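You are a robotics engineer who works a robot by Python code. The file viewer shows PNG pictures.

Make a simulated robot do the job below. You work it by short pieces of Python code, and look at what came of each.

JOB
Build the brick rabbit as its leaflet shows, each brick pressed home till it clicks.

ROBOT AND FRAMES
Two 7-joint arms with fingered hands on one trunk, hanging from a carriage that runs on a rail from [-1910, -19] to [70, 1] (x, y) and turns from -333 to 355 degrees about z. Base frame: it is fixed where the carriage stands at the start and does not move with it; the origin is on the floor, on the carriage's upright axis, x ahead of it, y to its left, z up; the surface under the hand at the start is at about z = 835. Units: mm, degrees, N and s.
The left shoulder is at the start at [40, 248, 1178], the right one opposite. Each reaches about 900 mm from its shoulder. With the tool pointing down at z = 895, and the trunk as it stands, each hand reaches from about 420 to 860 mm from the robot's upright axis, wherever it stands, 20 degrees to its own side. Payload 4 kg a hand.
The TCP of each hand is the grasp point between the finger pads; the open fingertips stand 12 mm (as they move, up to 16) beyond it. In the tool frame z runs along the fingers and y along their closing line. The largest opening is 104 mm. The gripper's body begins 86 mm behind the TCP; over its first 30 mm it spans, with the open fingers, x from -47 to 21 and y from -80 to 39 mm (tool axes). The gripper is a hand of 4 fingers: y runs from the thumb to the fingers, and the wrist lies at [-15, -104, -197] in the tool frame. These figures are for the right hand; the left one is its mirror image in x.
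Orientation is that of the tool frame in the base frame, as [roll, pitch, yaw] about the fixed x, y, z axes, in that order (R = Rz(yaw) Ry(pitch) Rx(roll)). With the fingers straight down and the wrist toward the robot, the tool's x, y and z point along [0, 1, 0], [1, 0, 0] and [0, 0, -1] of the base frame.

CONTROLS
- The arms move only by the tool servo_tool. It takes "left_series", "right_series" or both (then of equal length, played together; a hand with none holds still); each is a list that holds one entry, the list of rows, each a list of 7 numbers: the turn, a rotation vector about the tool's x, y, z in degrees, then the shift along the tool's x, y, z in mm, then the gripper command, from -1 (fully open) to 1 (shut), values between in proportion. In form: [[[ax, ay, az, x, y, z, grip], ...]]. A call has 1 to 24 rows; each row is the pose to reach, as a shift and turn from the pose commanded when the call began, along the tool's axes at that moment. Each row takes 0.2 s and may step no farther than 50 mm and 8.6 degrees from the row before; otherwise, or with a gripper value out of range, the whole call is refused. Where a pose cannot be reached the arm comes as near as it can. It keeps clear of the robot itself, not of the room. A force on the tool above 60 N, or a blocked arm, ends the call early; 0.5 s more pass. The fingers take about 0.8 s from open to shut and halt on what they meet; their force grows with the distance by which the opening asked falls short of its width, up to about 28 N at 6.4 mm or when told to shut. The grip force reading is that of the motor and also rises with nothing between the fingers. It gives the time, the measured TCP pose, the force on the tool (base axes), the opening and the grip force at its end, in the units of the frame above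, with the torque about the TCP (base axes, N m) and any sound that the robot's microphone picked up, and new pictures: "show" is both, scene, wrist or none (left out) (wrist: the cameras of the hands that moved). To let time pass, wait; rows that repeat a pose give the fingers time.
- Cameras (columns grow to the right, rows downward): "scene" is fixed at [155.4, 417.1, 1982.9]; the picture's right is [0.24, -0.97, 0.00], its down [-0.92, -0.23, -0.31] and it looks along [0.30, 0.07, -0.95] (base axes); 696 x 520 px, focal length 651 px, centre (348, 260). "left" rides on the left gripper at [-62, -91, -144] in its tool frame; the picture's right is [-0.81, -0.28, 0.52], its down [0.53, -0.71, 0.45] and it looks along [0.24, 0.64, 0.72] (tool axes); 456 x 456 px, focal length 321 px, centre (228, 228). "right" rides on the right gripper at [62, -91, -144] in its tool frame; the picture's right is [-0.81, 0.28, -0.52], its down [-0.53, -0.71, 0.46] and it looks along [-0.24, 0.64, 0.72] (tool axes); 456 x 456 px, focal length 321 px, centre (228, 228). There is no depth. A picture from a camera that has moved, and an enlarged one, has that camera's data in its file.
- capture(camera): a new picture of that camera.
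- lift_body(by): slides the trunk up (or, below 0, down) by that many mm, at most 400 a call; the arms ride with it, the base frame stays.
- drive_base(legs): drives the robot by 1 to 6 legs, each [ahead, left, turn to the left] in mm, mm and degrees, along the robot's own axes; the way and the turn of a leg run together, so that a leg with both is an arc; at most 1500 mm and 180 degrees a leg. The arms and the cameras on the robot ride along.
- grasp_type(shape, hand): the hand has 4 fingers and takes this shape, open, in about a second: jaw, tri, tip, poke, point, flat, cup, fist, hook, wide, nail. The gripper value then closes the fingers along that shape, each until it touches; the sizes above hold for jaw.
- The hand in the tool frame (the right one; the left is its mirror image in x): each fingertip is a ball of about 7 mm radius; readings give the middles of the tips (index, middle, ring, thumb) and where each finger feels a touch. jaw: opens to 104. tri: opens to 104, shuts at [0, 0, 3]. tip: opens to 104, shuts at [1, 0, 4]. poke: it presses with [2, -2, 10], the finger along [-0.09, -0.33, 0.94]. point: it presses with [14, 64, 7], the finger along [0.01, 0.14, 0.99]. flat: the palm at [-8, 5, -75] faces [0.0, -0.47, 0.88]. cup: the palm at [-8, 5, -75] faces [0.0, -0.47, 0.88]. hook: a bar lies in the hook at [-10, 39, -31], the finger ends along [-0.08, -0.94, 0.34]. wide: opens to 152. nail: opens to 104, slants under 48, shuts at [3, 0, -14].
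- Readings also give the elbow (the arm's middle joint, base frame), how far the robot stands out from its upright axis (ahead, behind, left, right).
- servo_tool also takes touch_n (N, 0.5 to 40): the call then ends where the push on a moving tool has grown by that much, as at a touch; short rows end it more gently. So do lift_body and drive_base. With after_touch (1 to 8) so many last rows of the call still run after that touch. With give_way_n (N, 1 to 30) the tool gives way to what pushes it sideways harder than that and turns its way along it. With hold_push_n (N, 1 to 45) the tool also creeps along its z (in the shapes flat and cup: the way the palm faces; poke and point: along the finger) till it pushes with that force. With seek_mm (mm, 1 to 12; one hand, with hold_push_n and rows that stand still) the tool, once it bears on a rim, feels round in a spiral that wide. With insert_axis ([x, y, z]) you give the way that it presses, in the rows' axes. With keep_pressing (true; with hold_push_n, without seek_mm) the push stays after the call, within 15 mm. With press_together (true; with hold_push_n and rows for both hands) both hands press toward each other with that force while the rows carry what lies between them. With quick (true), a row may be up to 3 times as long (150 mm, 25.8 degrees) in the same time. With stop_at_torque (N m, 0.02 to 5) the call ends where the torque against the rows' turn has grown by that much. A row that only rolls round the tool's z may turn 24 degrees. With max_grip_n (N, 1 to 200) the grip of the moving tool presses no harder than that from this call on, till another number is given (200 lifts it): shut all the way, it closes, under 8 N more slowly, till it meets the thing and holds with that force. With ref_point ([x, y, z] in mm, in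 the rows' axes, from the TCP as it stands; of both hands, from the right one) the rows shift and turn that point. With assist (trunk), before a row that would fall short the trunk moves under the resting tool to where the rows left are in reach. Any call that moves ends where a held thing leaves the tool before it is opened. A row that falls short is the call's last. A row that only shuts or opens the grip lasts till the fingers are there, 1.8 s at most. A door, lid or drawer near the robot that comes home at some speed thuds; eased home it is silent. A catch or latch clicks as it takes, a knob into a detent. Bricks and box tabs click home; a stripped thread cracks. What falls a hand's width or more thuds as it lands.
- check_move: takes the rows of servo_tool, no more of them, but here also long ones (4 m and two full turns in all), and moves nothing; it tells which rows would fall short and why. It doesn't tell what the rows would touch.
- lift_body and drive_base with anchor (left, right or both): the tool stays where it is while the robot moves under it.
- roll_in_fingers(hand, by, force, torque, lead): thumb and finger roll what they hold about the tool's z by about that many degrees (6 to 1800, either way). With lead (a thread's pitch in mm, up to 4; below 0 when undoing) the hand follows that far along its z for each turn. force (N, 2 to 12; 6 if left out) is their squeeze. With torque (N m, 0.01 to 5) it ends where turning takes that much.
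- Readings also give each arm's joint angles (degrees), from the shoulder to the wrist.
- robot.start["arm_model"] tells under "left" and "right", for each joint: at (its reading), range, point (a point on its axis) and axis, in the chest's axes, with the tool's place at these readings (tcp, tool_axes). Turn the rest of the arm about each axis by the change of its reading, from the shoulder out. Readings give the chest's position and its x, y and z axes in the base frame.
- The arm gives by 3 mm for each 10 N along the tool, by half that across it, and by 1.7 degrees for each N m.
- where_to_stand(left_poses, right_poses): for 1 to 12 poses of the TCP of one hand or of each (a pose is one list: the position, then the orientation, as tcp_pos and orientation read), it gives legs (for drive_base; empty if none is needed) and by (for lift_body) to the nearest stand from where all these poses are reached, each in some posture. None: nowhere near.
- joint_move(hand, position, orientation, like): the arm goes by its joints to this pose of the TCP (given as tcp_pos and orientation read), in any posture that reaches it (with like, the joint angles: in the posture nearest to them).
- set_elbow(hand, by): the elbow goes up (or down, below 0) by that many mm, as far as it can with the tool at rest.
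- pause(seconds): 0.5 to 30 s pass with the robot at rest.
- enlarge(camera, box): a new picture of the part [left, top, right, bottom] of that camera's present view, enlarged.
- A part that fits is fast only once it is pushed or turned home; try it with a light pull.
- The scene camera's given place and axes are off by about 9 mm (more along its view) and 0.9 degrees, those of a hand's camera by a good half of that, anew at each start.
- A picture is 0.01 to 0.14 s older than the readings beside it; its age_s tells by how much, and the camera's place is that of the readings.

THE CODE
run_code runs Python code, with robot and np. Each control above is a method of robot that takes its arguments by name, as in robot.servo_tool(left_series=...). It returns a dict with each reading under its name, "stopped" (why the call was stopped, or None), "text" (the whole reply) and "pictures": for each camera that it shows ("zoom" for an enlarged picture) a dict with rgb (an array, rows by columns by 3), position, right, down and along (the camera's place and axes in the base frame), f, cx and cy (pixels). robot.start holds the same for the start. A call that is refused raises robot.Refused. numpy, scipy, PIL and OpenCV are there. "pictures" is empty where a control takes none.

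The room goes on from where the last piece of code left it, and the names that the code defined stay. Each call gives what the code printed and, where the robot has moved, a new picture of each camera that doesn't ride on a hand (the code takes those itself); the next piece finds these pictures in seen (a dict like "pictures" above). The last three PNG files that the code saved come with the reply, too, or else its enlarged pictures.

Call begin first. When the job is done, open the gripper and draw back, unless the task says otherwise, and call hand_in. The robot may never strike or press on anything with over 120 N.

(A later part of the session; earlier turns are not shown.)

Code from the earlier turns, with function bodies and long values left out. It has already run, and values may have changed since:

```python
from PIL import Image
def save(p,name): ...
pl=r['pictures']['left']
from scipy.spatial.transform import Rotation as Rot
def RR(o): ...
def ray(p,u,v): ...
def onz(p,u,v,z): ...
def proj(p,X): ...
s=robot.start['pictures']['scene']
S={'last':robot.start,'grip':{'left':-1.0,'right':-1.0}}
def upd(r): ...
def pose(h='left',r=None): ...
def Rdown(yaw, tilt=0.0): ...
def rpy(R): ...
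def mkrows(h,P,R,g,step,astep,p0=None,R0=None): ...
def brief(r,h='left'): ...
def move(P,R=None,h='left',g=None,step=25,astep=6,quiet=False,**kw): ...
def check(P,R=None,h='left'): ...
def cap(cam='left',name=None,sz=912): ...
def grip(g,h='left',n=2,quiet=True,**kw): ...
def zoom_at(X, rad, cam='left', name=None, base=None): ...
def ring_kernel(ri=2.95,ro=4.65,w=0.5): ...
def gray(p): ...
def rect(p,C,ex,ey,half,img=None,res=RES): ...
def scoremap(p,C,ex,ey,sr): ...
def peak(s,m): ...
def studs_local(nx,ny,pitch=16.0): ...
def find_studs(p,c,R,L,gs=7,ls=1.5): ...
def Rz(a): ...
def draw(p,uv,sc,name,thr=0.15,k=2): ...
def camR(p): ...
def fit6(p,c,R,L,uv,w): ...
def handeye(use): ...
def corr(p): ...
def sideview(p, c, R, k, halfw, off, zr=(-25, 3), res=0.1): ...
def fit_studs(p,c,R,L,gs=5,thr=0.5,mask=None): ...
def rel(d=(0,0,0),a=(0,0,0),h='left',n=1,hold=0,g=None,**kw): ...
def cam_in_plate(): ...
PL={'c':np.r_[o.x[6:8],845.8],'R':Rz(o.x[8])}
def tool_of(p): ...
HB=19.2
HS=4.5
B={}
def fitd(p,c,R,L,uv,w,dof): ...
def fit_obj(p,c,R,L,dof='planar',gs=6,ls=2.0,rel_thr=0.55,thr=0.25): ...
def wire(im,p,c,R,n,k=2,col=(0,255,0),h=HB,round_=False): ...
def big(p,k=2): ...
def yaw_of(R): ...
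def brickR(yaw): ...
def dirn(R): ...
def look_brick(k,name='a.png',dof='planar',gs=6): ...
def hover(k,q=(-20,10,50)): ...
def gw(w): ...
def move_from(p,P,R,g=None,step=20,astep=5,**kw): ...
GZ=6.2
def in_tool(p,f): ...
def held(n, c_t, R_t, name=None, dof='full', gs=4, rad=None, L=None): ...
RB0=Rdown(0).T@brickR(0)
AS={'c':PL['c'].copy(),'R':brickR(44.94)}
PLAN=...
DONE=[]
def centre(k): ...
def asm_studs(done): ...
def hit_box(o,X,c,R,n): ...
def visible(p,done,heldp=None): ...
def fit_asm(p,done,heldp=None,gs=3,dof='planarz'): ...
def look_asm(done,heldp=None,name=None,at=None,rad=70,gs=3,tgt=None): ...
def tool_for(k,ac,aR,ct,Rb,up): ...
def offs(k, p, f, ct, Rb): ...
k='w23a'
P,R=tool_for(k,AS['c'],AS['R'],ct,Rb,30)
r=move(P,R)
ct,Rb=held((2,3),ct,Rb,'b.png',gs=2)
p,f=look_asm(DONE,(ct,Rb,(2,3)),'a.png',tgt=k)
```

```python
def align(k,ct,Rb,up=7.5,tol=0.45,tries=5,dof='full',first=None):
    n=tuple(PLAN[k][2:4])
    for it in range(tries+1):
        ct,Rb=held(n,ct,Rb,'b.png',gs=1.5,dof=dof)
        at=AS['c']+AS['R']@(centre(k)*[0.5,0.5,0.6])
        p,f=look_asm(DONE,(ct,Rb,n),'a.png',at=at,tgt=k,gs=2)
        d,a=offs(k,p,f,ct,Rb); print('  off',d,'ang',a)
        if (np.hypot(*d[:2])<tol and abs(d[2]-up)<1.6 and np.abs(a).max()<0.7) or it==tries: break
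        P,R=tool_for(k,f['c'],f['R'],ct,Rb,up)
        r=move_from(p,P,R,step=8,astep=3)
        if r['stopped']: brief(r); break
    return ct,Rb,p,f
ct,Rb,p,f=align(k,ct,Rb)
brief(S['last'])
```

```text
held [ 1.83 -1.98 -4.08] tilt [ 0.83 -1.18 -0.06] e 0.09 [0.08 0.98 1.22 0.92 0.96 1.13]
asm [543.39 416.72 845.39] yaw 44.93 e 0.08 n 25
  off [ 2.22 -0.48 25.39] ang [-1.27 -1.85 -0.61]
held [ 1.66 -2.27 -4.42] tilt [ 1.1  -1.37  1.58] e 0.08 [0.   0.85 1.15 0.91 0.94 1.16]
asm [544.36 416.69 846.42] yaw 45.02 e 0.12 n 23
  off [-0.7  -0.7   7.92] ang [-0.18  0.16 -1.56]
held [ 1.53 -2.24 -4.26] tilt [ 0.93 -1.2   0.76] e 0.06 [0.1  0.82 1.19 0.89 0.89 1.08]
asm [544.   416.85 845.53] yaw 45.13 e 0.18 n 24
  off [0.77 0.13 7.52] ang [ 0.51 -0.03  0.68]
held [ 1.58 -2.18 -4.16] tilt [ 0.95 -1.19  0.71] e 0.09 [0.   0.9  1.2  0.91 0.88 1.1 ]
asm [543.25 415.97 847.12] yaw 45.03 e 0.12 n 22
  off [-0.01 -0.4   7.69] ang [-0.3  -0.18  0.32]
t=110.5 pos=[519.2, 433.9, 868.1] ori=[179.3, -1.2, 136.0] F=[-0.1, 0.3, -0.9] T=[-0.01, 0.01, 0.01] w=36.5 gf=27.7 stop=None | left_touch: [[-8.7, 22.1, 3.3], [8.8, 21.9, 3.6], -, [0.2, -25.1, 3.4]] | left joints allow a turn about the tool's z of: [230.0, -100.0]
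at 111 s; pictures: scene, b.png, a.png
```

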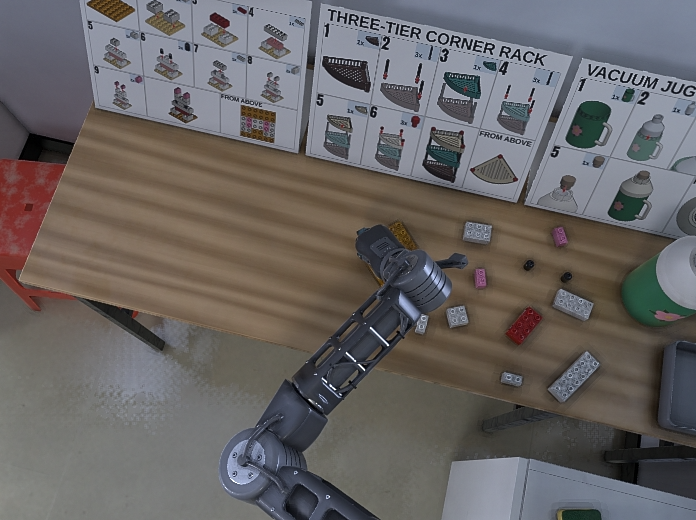

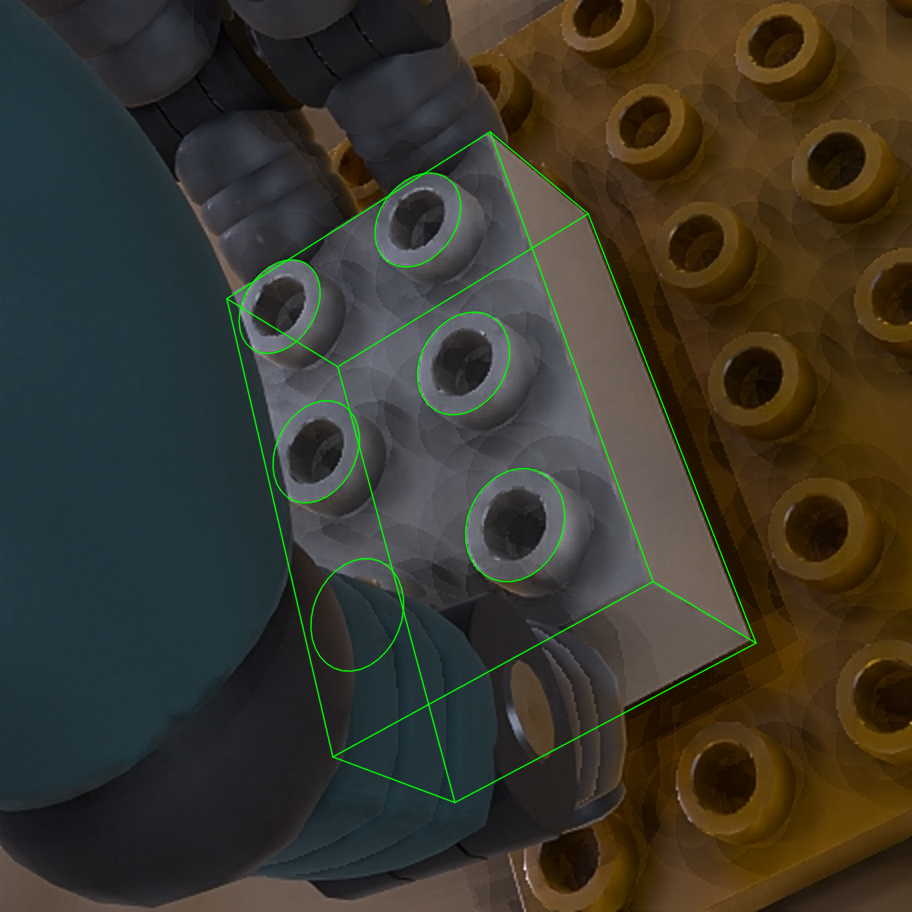

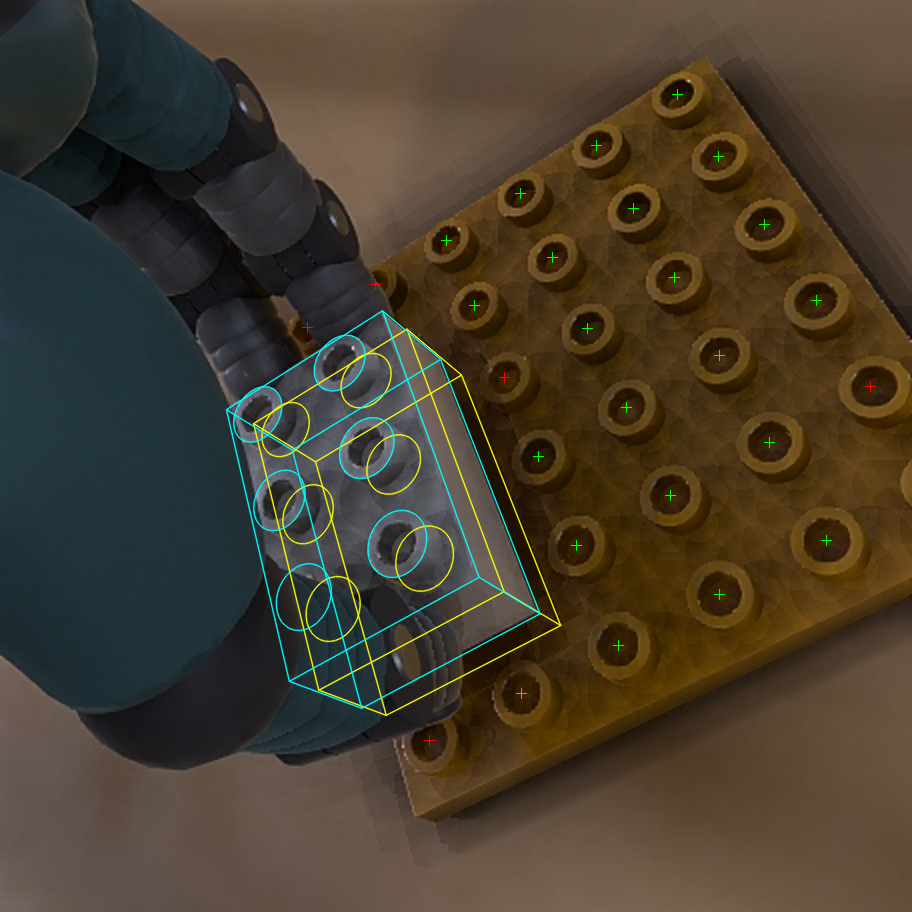

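```python
def status(k,ct,Rb,dof='full'):
    n=tuple(PLAN[k][2:4])
    ct,Rb=held(n,ct,Rb,'b.png',gs=2.5,dof=dof)
    at=AS['c']+AS['R']@(centre(k)*[0.5,0.5,0.6])
    p,f=look_asm(DONE,(ct,Rb,n),'a.png',at=at,tgt=k,gs=3)
    d,a=offs(k,p,f,ct,Rb); print('  off',d,'ang',a); return ct,Rb,p,f,d,a
def down_axis(p): return tool_of(p)[1].T@np.array([0,0,-1.])
ax=down_axis(p)
r=rel(ax*9,n=9,touch_n=4); brief(r)
ct,Rb,p,f,d,a=status(k,ct,Rb)
```

```text
t=112.5 pos=[517.8, 436.4, 864.8] ori=[179.4, -1.2, 136.0] F=[-0.2, -0.5, 0.9] T=[-0.05, 0.02, -0.03] w=35.9 gf=28.3 stop=stopped in row 7 (left hand): the force on the tool changed by as much as was asked; the commanded pose now lies on the row's line, as far along as the tool got | left_touch: [[-8.9, 22.3, 3.6], [9.2, 22.2, 3.6], -, [0.2, -25.3, 3.0]] | left joints allow a turn about the tool's z of: [230.0, -100.0] | stopped in row 7 (left hand): the force on the tool changed by as much as was asked; the commanded pose now lies on the row's line, as far along as the tool got
held [ 1.   -2.18 -4.32] tilt [ 1.08 -0.97 -0.67] e 0.07 [0.09 0.86 1.16 0.92 0.89 1.11]
asm [544.55 417.03 846.14] yaw 45.11 e 0.13 n 24
  off [0.13 0.77 4.03] ang [-0.45  0.07  1.61]
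at 112 s; pictures: scene, b.png, a.png
```

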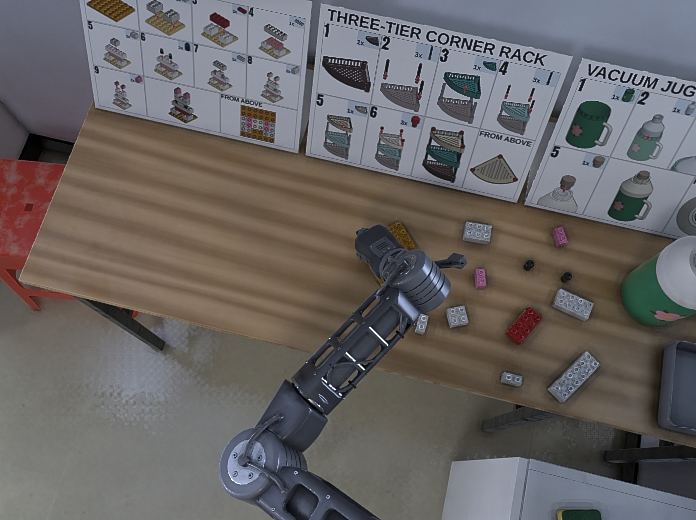

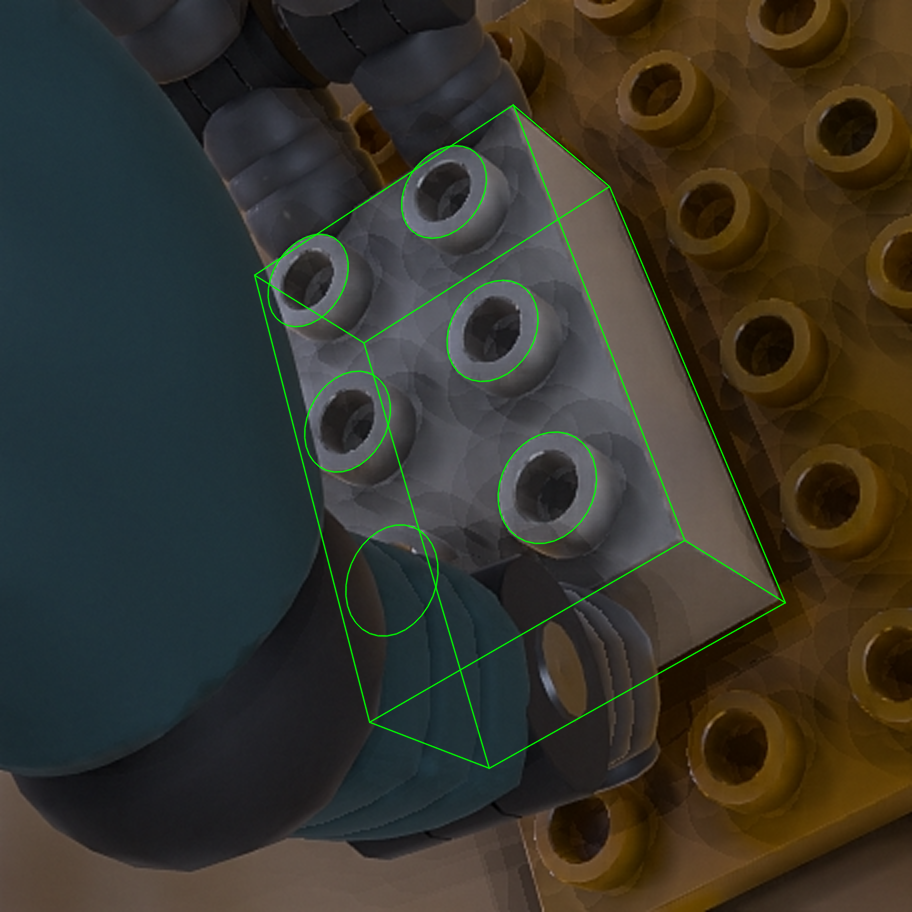

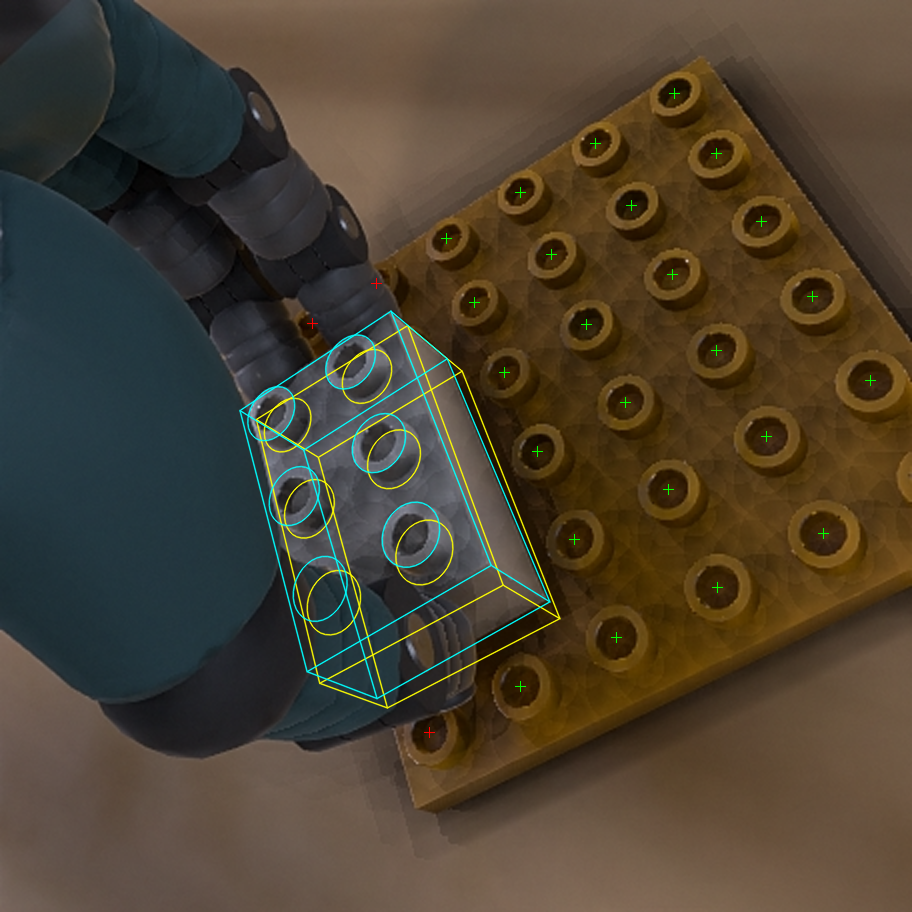

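```python
P,R=tool_for(k,f['c'],f['R'],ct,Rb,4.0)
r=move_from(p,P,R); brief(r)
ct,Rb,p,f,d,a=status(k,ct,Rb)
r=rel(n=5,hold_push_n=22,seek_mm=2,insert_axis=[float(x) for x in down_axis(p)]); brief(r)
ct,Rb,p,f,d,a=status(k,ct,Rb)
```

```text
t=113.1 pos=[517.7, 434.9, 864.4] ori=[178.7, -1.3, 134.4] F=[-0.1, -0.1, -0.4] T=[-0.03, 0.0, 0.02] w=35.9 gf=28.3 stop=None | left_touch: [[-9.1, 22.3, 3.3], [8.5, 22.0, 3.3], -, [0.2, -24.9, 3.0]] | left joints allow a turn about the tool's z of: [230.0, -40.0]
held [ 0.98 -2.26 -4.43] tilt [ 1.06 -0.8  -0.51] e 0.04 [0.08 0.92 1.15 0.87 0.92 1.17]
asm [542.11 416.64 846.36] yaw 44.91 e 0.13 n 24
  off [-0.01 -0.19  4.06] ang [0.29 0.5  0.05]
t=129.9 pos=[516.7, 433.1, 863.2] ori=[178.7, -1.2, 134.5] F=[-2.3, -0.2, 4.2] T=[0.02, -0.03, 0.01] w=36.0 gf=28.0 stop=None | left_touch: [[-8.7, 21.5, 3.9], [8.1, 21.7, 3.4], -, [0.1, -25.2, 2.7]] | left joints allow a turn about the tool's z of: [230.0, -40.0] | the left tool went since the first touch: [-1.0, -2.1, -0.3]
held [ 1.2  -2.   -4.94] tilt [ 1.36 -0.01  0.3 ] e 0.08 [0.11 0.86 1.09 0.89 0.96 1.18]
asm [542.83 416.11 845.81] yaw 44.12 e 0.15 n 24
  off [-0.03 -0.11  3.11] ang [-0.04  1.29  0.05]
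at 130 s; pictures: scene, b.png, a.png
```

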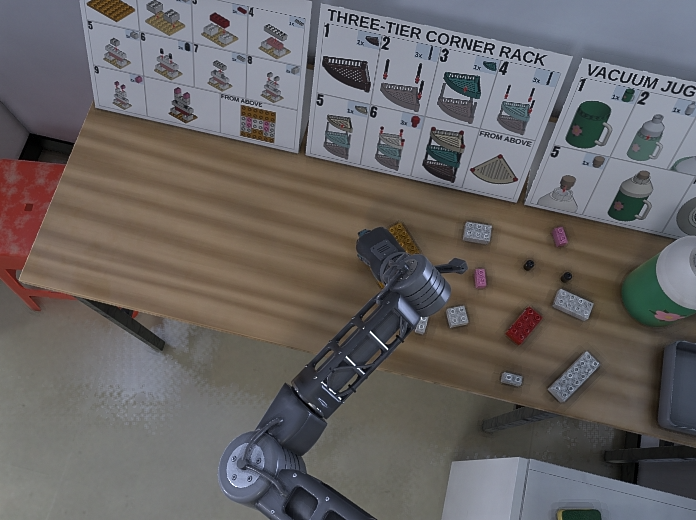

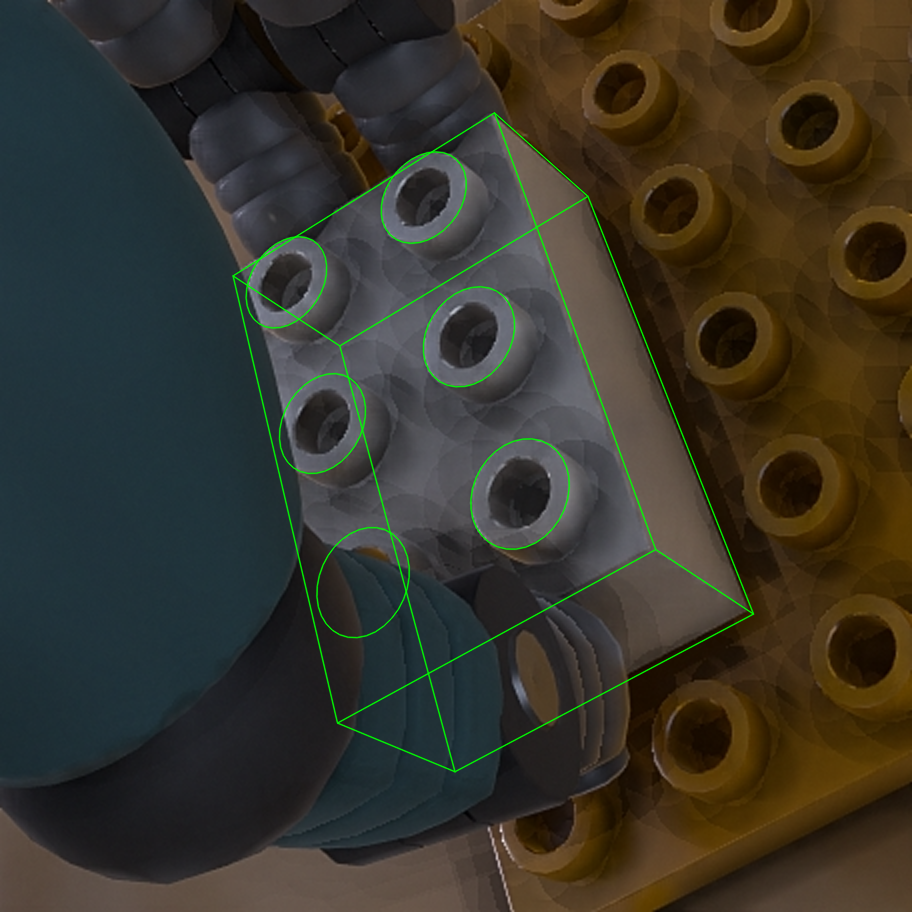

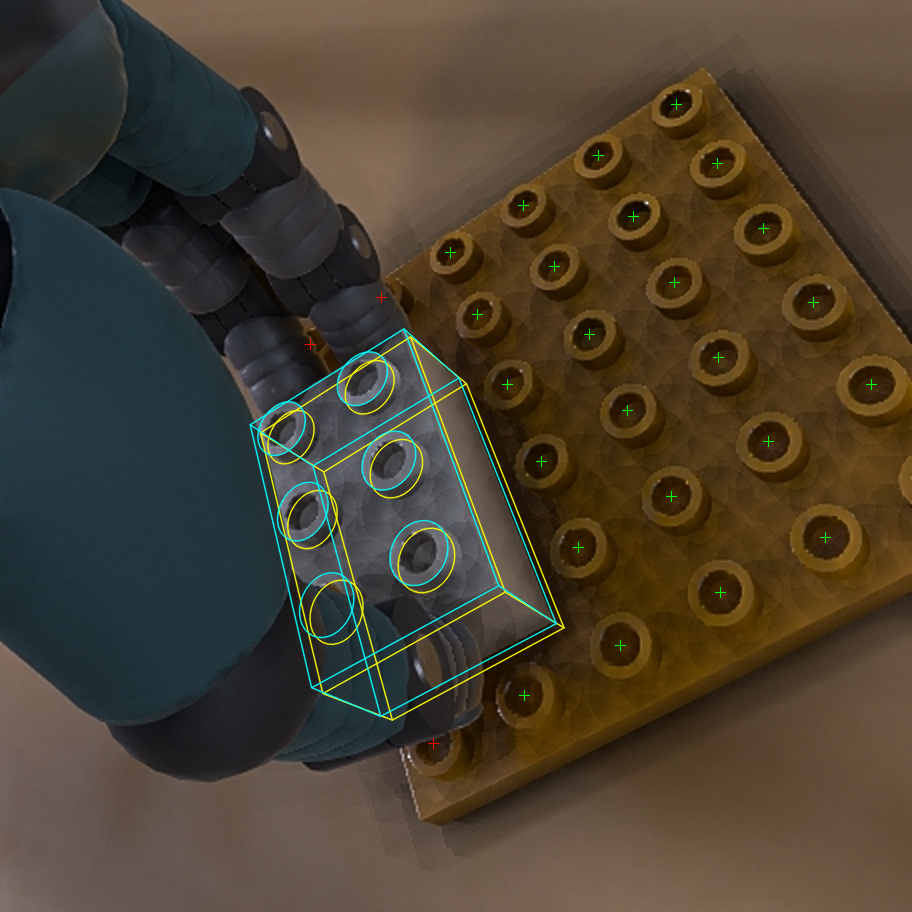

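```python
AS['c'][:2]=f['c'][:2]; AS['R']=f['R']
r=rel(n=10,hold_push_n=22); brief(r)
ct,Rb,p,f,d,a=status(k,ct,Rb)
```

```text
t=132.1 pos=[517.7, 435.4, 858.8] ori=[178.4, -0.9, 134.6] F=[-3.6, -2.2, 21.7] T=[-0.11, 0.09, 0.02] w=36.9 gf=28.0 stop=None | left_touch: [[-8.8, 21.5, 3.8], [8.0, 21.6, 3.1], -, [0.3, -26.1, 3.0]] | left joints allow a turn about the tool's z of: [230.0, -40.0] | heard: click
held [ 1.86 -2.31 -5.81] tilt [ 1.37 -0.61  0.81] e 0.13 [0.13 0.66 0.99 0.89 0.91 1.12]
asm [543.38 416.12 846.09] yaw 43.80 e 0.14 n 23
  off [-0.23  0.36 -0.32] ang [ 0.17  0.29 -0.02]
at 132 s; pictures: scene, b.png, a.png
```

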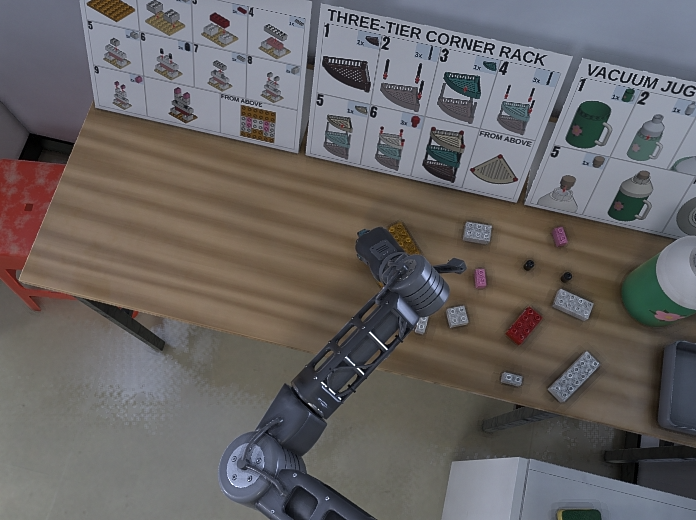

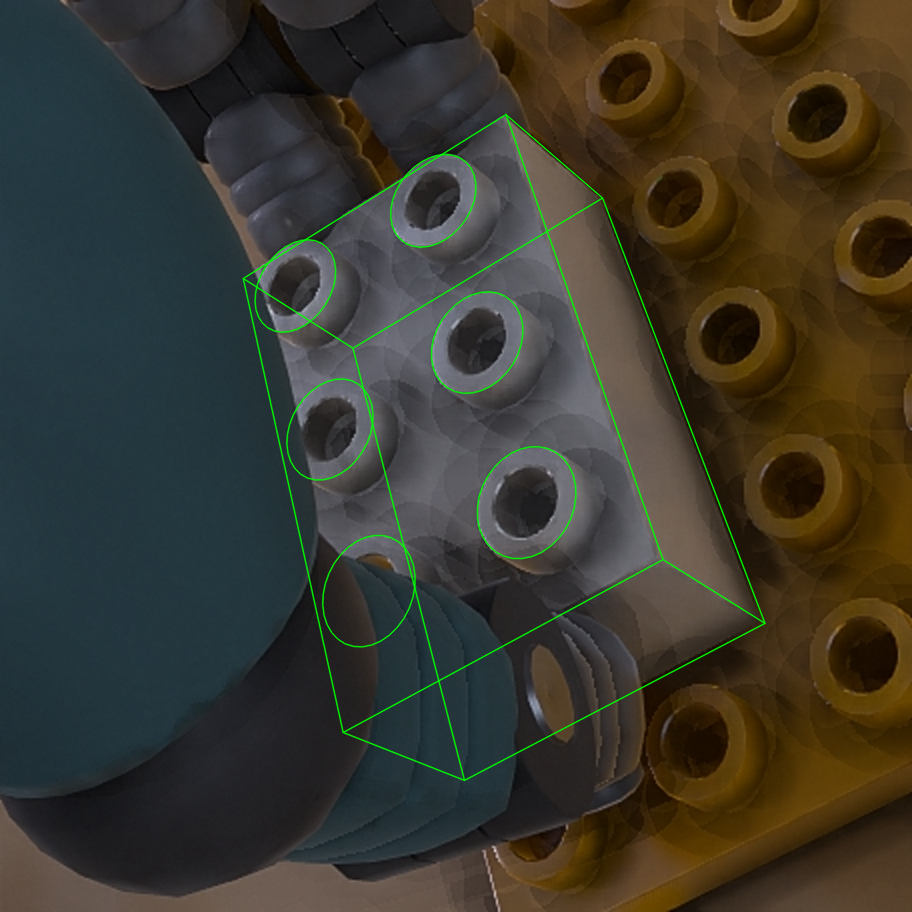

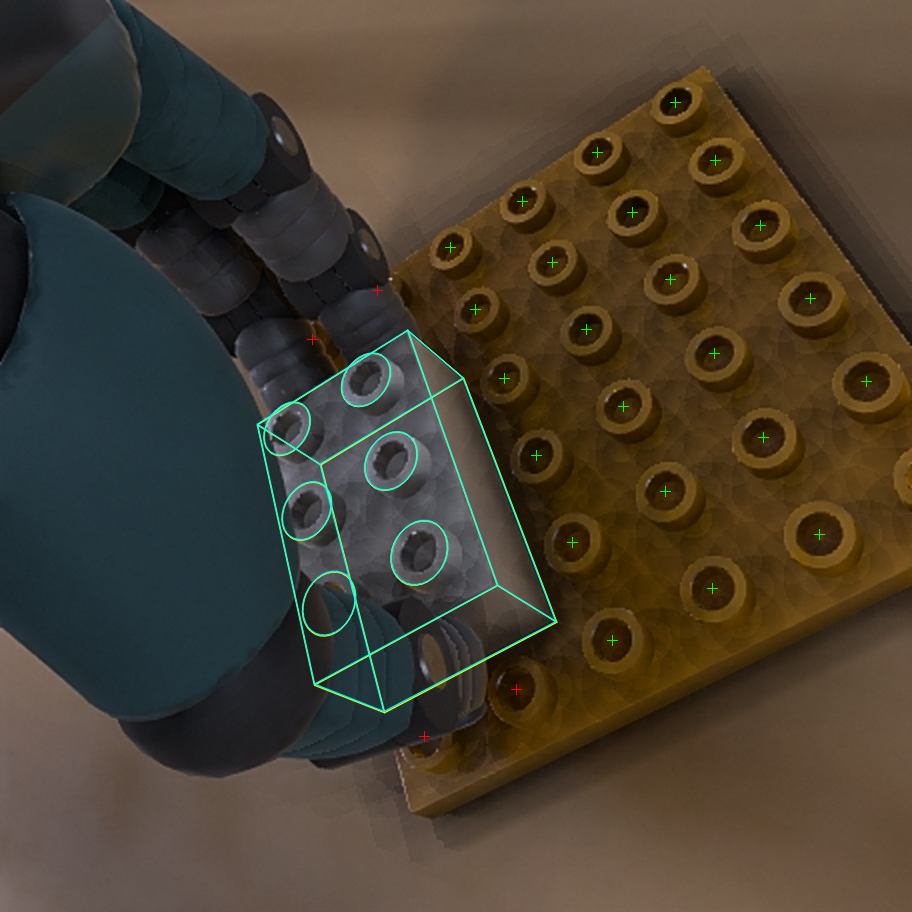

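```python
AS['c'][:2]=f['c'][:2]; AS['R']=f['R']
def release(w,up=45):
    r=upd(robot.pause(seconds=0.5)); F=r['left_wrist_force'][2]; print('F before release',r['left_wrist_force'])
    if F>5: r=rel((0,0,-0.28*(F-3))); print(' eased',r['left_wrist_force'])
    r=grip(gw(w),n=3); brief(r)
    r=rel((0,0,-up),n=4); brief(r)
release(62)
DONE.append('w23a')
def tri(rays):
    A=np.zeros((3,3));b=np.zeros(3)
    for o,d in rays: M=np.eye(3)-np.outer(d,d); A+=M; b+=M@o
    return np.linalg.solve(A,b)
print('leaflet top corner',tri([ray(s,322,4),ray(corr(pl),113,101.5)]))
P,R=pose(); 
for yaw in (93.6,-86.4):
    B['w23b']['yaw']=yaw; P,R=hover('w23b'); print(yaw,P,check(P,R))
p,f=look_asm(DONE,None,'a.png')
```

```text
F before release [-4.0, -3.7, 21.3]
 eased [-3.4, -1.9, 14.5]
t=135.4 pos=[518.8, 433.5, 861.2] ori=[178.7, -1.0, 134.6] F=[0.1, 0.8, -0.4] T=[0.04, -0.01, -0.03] w=62.4 gf=0.2 stop=None | left joints allow a turn about the tool's z of: [230.0, -40.0]
t=136.7 pos=[515.5, 432.6, 897.6] ori=[179.1, -1.3, 134.5] F=[0.0, 0.7, -0.5] T=[0.0, -0.03, 0.01] w=62.4 gf=0.0 stop=None | left joints allow a turn about the tool's z of: [230.0, -30.0]
leaflet top corner [ 846.13  630.29 1101.04]
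93.6 [601.12 260.11 908.7 ] every row is in reach
left fingertips at the last pose, as now bent (base frame): [[609.0, 299.0, 905.0], [592.0, 298.0, 905.0], [577.0, 252.0, 964.0], [604.0, 221.0, 906.0]]
-86.4 [639.78 282.59 908.7 ] every row is in reach
left fingertips at the last pose, as now bent (base frame): [[634.0, 244.0, 905.0], [651.0, 245.0, 905.0], [665.0, 291.0, 965.0], [638.0, 321.0, 907.0]]
asm [541.83 415.43 845.9 ] yaw 43.70 e 0.13 n 34
at 137 s; pictures: scene, a.png
```

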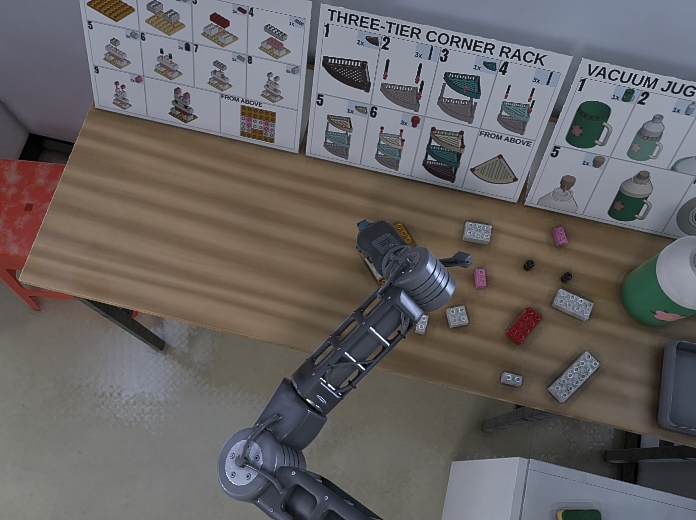

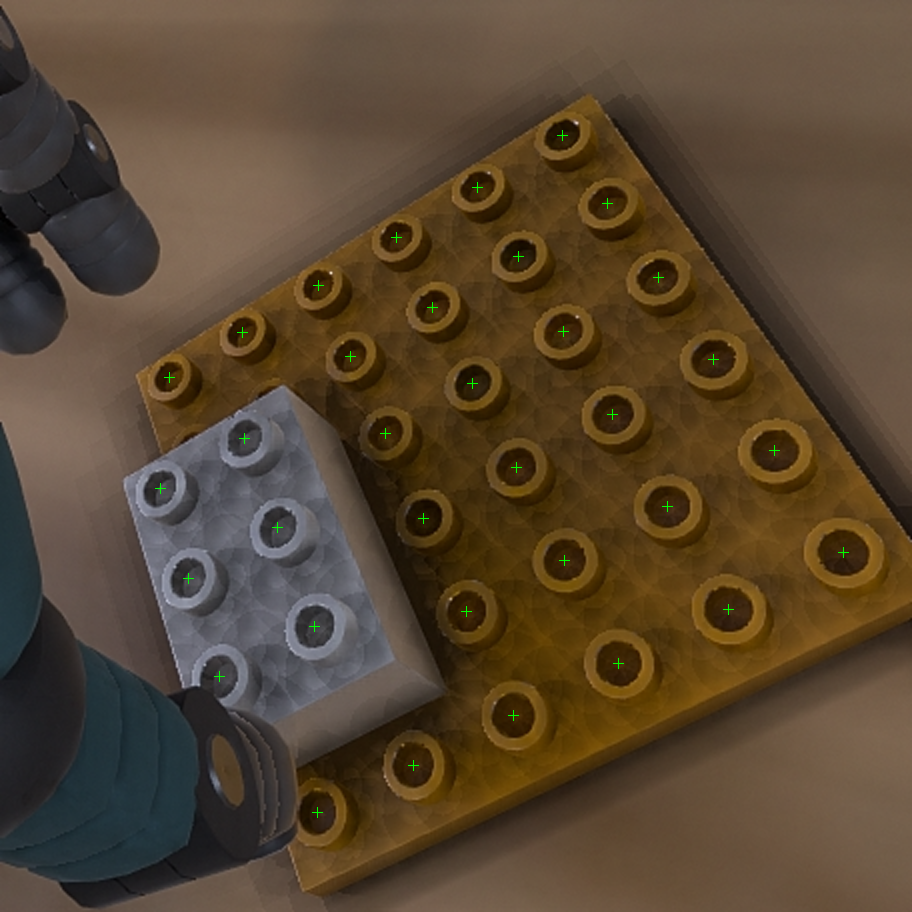

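```python
AS['c'][:2]=f['c'][:2]; AS['R']=f['R']
def approach(k,wopen,gz=GZ,dx=0.0,dof='planarz',tol=0.8):
    b=B[k]
    P,R=hover(k); t=check(P,R)
    assert t.startswith('every row'),t
    r=move(P,R,g=gw(wopen+10))
    p,f=look_brick(k,'a.png',dof=dof,gs=8)
    def keep(f):
        b['c']=np.r_[f['c'][:2],858.7]
        if b['n']!=(1,1): b['yaw']=dirn(f['R'])
    keep(f); R=Rdown(b['yaw']); o=R@np.array([dx,1.0,0])
    r=move_from(p,f['c']+o+[0,0,16],R,g=gw(wopen),step=12); brief(r)
    p,f=look_brick(k,'a.png',dof=dof,gs=3); keep(f); R=Rdown(b['yaw']); print(in_tool(p,f)[0])
    r=move_from(p,f['c']+o-[0,0,gz],R,step=6,touch_n=4); brief(r)
    if r['stopped']: return p,f
    for it in range(3):
        p,f=look_brick(k,'b.png',dof=dof,gs=3); ct=in_tool(p,f)[0]; print(ct)
        if np.abs(ct-[-dx,-1.0,-gz]).max()<tol or it==2: break
        r=move_from(p,f['c']+o-[0,0,gz],R,touch_n=4)
        if r['stopped']: brief(r); break
    print(S['last']['left_elbow'],S['last']['left_joint angles'])
    return p,f
P,R=pose(); r=move(P+[0,0,20],Rdown(44))
k='w23b'; B[k]['yaw']=93.6
p,f=approach(k,66,gz=6.7)
```

```text
t=137.4 pos=[516.0, 433.4, 918.6] ori=[179.9, 0.2, 134.1] F=[0.3, 0.5, 0.2] T=[-0.01, 0.02, 0.0] w=62.4 gf=0.1 stop=None | left joints allow a turn about the tool's z of: [230.0, -30.0]
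t=139.6 pos=[603.0, 257.9, 909.3] ori=[179.7, 0.0, -176.4] F=[0.0, 0.0, 0.1] T=[-0.03, -0.02, 0.0] w=75.2 gf=0.1 stop=None | left joints allow a turn about the tool's z of: [280.0, -50.0]
w23b [622.52 269.99 858.9 ] yaw 94.27 e 0.06 6 [1.26 1.15 1.23 1.25 1.1  1.04]
t=140.8 pos=[621.8, 272.1, 875.1] ori=[-179.7, -0.1, -175.9] F=[-0.4, 0.2, 0.4] T=[-0.01, -0.03, 0.0] w=65.6 gf=0.0 stop=None | left joints allow a turn about the tool's z of: [220.0, -60.0]
w23b [623.   269.57 858.11] yaw 94.48 e 0.10 5 [1.42 1.06 1.16 1.14 0.88 0.78]
[-1.97 -2.5  16.04]
t=142.1 pos=[623.5, 271.0, 850.7] ori=[179.8, -0.3, -175.5] F=[0.7, -0.5, 0.3] T=[0.01, -0.02, 0.01] w=65.8 gf=0.1 stop=None | left joints allow a turn about the tool's z of: [220.0, -50.0]
w23b [622.78 268.42 858.33] yaw 94.35 e 0.11 6 [0.63 0.71 0.98 1.13 0.79 0.63]
[-0.04 -1.91 -7.85]
w23b [623.21 269.01 860.21] yaw 94.29 e 0.11 6 [0.69 0.72 0.99 1.15 0.81 0.69]
[ 0.58 -1.59 -6.5 ]
[335.8, 370.5, 1112.1] [79.1, 27.7, -91.4, 68.3, 57.2, -106.7, 134.2]
at 143 s; pictures: scene, a.png, b.png
```

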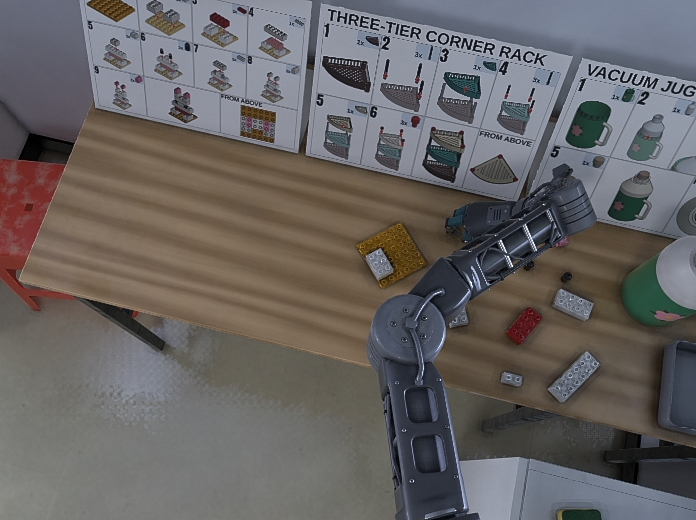

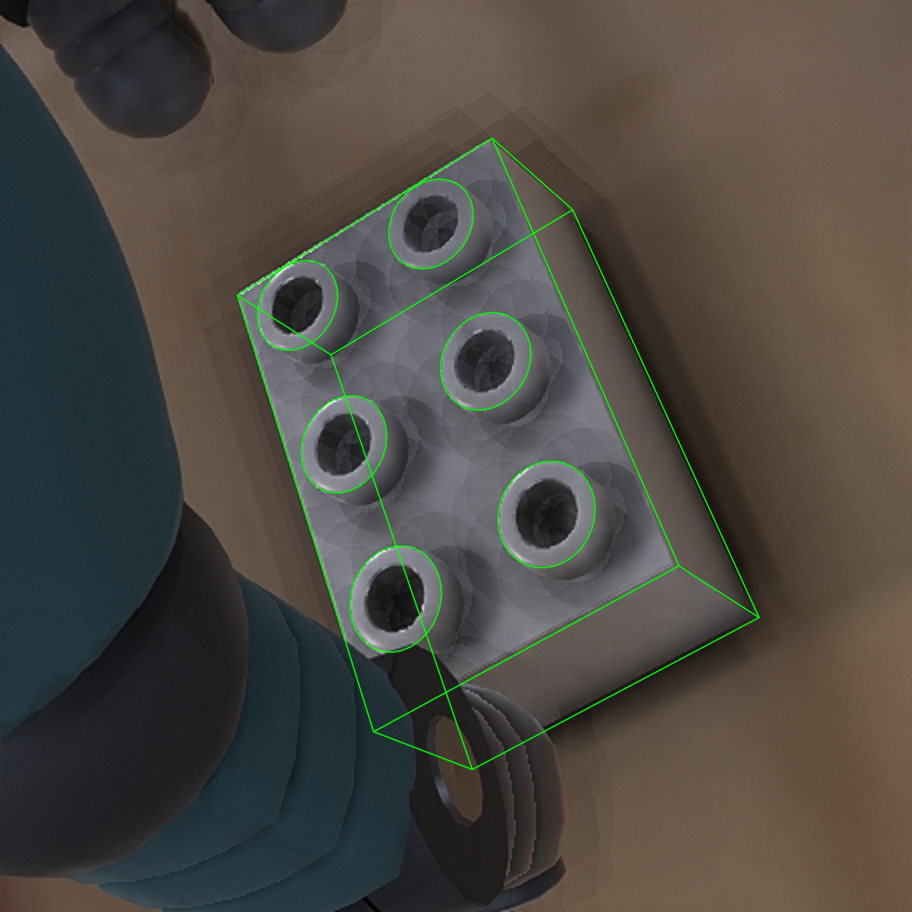

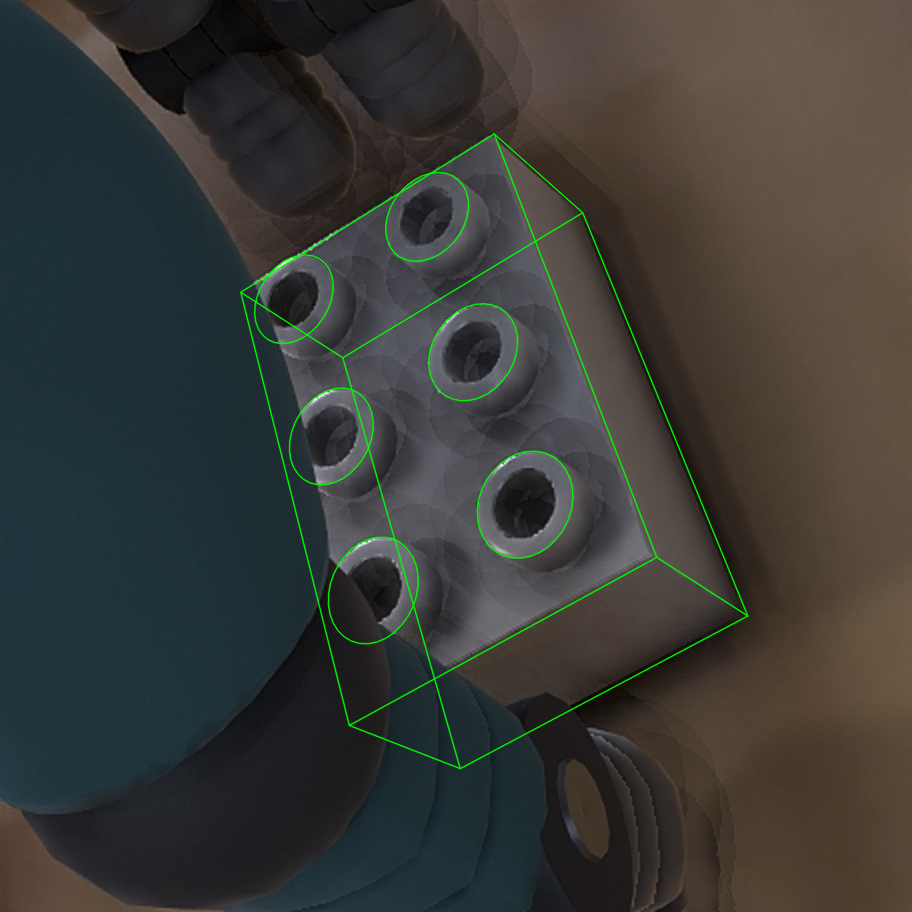

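```python
def take(k,p,f,force=200,up=45,dof='full'):
    r=grip(1,n=3,max_grip_n=force); brief(r)
    r=rel((0,0,-up),n=5); brief(r)
    return held(B[k]['n'],in_tool(p,f)[0],RB0,'b.png',dof=dof)
def carry(k,ct,Rb,up=25,zsafe=None):
    P,R=tool_for(k,AS['c'],AS['R'],ct,Rb,up)
    zs=max(P[2],zsafe or 0,845.8+HB*max([0]+[PLAN[d][4] for d in DONE])+20+22)
    P0,R0=pose()
    if P0[2]<zs-3: move([*P0[:2],zs],R0,quiet=True)
    t=check([*P[:2],zs],R); assert t.startswith('every row'),t
    r=move([*P[:2],zs],R)
    if abs(zs-P[2])>2: r=move(P,R,step=10,touch_n=4)
    print(r['left_elbow'],r['left_joint angles'])
ct,Rb=take(k,p,f)
carry(k,ct,Rb)
ct,Rb,p,f,d,a=status(k,ct,Rb)
```

```text
t=144.8 pos=[624.5, 271.7, 854.0] ori=[-179.8, 0.4, -175.6] F=[0.5, 0.9, 0.2] T=[0.02, 0.05, 0.0] w=36.3 gf=28.4 stop=None | left_touch: [[-6.8, 22.2, 4.7], [8.3, 21.7, 3.7], -, [-0.3, -25.9, 3.1]] | left joints allow a turn about the tool's z of: [220.0, -50.0]
t=146.2 pos=[624.9, 270.9, 896.2] ori=[-179.8, 0.4, -175.6] F=[-0.3, 0.8, 0.6] T=[-0.01, 0.01, 0.01] w=36.1 gf=27.9 stop=None | left_touch: [[-8.5, 22.5, 4.1], [8.3, 21.7, 4.5], -, [0.2, -26.3, 2.8]] | left joints allow a turn about the tool's z of: [230.0, -60.0]
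held [ 0.74 -2.26 -6.33] tilt [-0.34  0.69 -0.04] e 0.11 [0.16 0.96 0.96 0.94 0.81 0.96]
t=149.1 pos=[561.8, 389.4, 907.1] ori=[-179.6, 0.8, 133.7] F=[0.0, 0.5, -0.3] T=[0.02, 0.0, -0.02] w=36.1 gf=28.2 stop=None | left_touch: [[-7.9, 22.5, 3.7], [7.7, 22.2, 3.7], -, [-0.2, -25.7, 2.5]] | left joints allow a turn about the tool's z of: [230.0, -100.0]
t=150.5 pos=[559.2, 386.8, 883.3] ori=[-179.6, 0.8, 133.7] F=[0.8, 0.5, -0.1] T=[0.02, 0.02, 0.01] w=36.1 gf=28.0 stop=None | left_touch: [[-7.9, 22.2, 3.9], [7.8, 21.8, 4.1], -, [0.9, -24.6, 3.4]] | left joints allow a turn about the tool's z of: [230.0, -100.0]
[199.2, 536.7, 1152.7] [84.9, 66.6, -97.9, 107.8, 46.7, -77.8, 93.8]
held [ 0.63 -2.38 -6.53] tilt [-0.35  0.55 -0.09] e 0.09 [0.14 0.81 0.84 0.94 0.99 1.17]
asm [542.17 415.85 846.36] yaw 43.58 e 0.10 n 7
  off [ 0.45 -3.46 24.61] ang [ 0.11 -0.17  0.29]
at 150 s; pictures: scene, b.png, a.png
```

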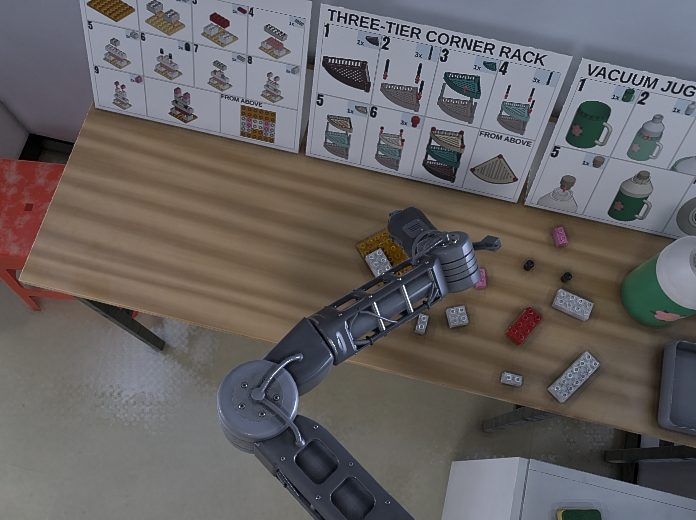

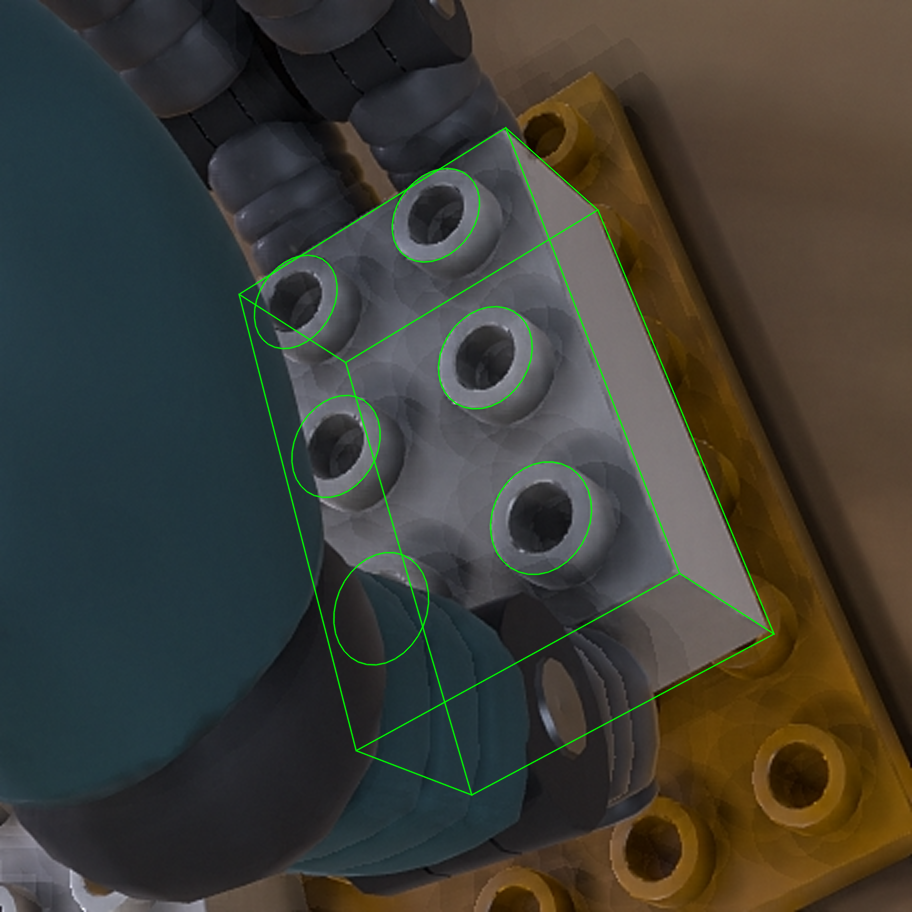

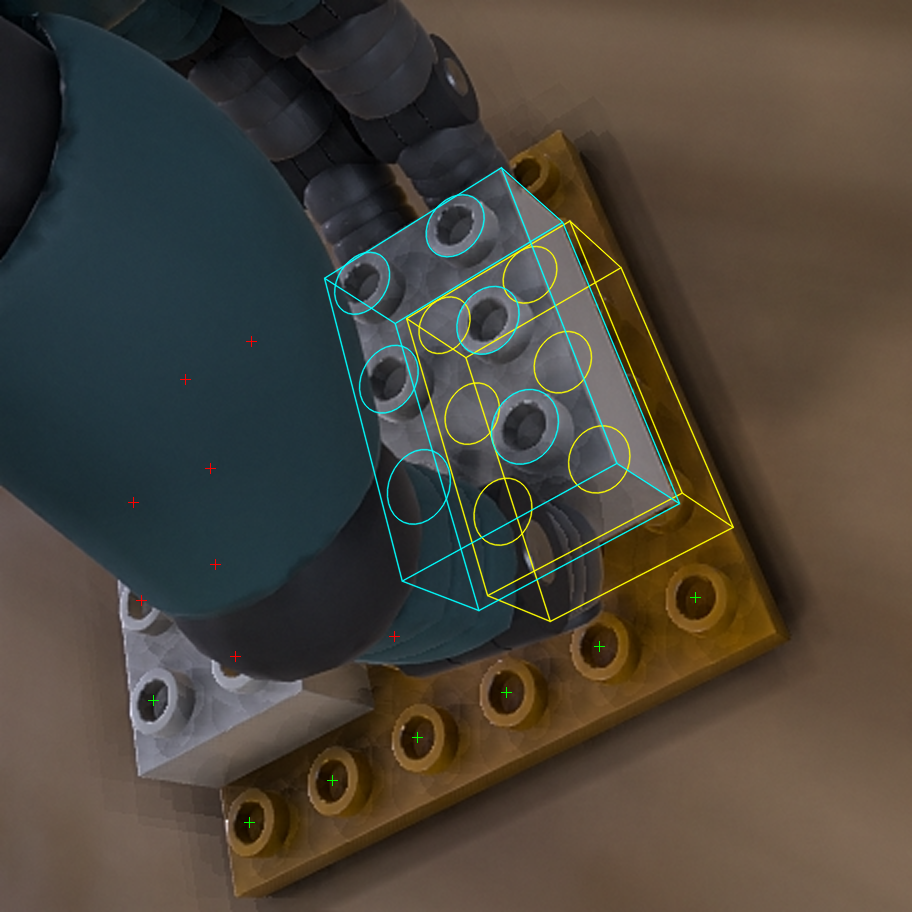

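```python
ct,Rb,p,f=align(k,ct,Rb,up=6.5,tol=0.6)
r=rel(down_axis(p)*6,n=6,touch_n=4); brief(r)
ct,Rb,p,f,d,a=status(k,ct,Rb)
```

```text
held [ 0.62 -2.38 -6.54] tilt [-0.35  0.55 -0.09] e 0.09 [0.14 0.81 0.84 0.94 0.98 1.17]
asm [542.17 415.85 846.35] yaw 43.58 e 0.10 n 7
  off [ 0.46 -3.47 24.63] ang [ 0.1  -0.18  0.29]
held [ 0.92 -1.88 -5.81] tilt [-0.79  0.51  0.07] e 0.06 [0.14 0.67 0.72 0.88 0.9  1.14]
asm [540.3  415.15 846.09] yaw 43.65 e 0.14 n 8
  off [-0.88  1.29  5.57] ang [ 0.58  0.31 -0.35]
held [ 0.68 -2.29 -6.42] tilt [-0.37  0.57 -0.02] e 0.06 [0.14 0.67 0.73 0.85 0.96 1.14]
asm [541.57 415.55 846.56] yaw 43.52 e 0.13 n 8
  off [-0.57 -0.06  7.13] ang [-0.45  0.14  0.25]
t=153.8 pos=[561.7, 387.3, 863.5] ori=[-179.2, 0.4, 133.8] F=[-0.4, -0.1, 1.7] T=[0.0, -0.01, -0.01] w=35.5 gf=27.5 stop=stopped in row 6 (left hand): the force on the tool changed by as much as was asked; the commanded pose now lies on the row's line, as far along as the tool got | left_touch: [[-10.1, 22.5, 4.5], [8.5, 21.8, 3.8], -, [-0.3, -24.9, 2.9]] | left joints allow a turn about the tool's z of: [220.0, -110.0] | stopped in row 6 (left hand): the force on the tool changed by as much as was asked; the commanded pose now lies on the row's line, as far along as the tool got
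held [-0.48 -2.35 -6.56] tilt [-0.27  1.1  -0.52] e 0.12 [0.12 0.77 0.84 0.85 0.9  1.03]
asm [542.11 415.35 845.12] yaw 43.47 e 0.16 n 7
  off [ 1.25 -0.09  4.06] ang [-0.48  0.69  0.8 ]
at 154 s; pictures: scene, b.png, a.png
```

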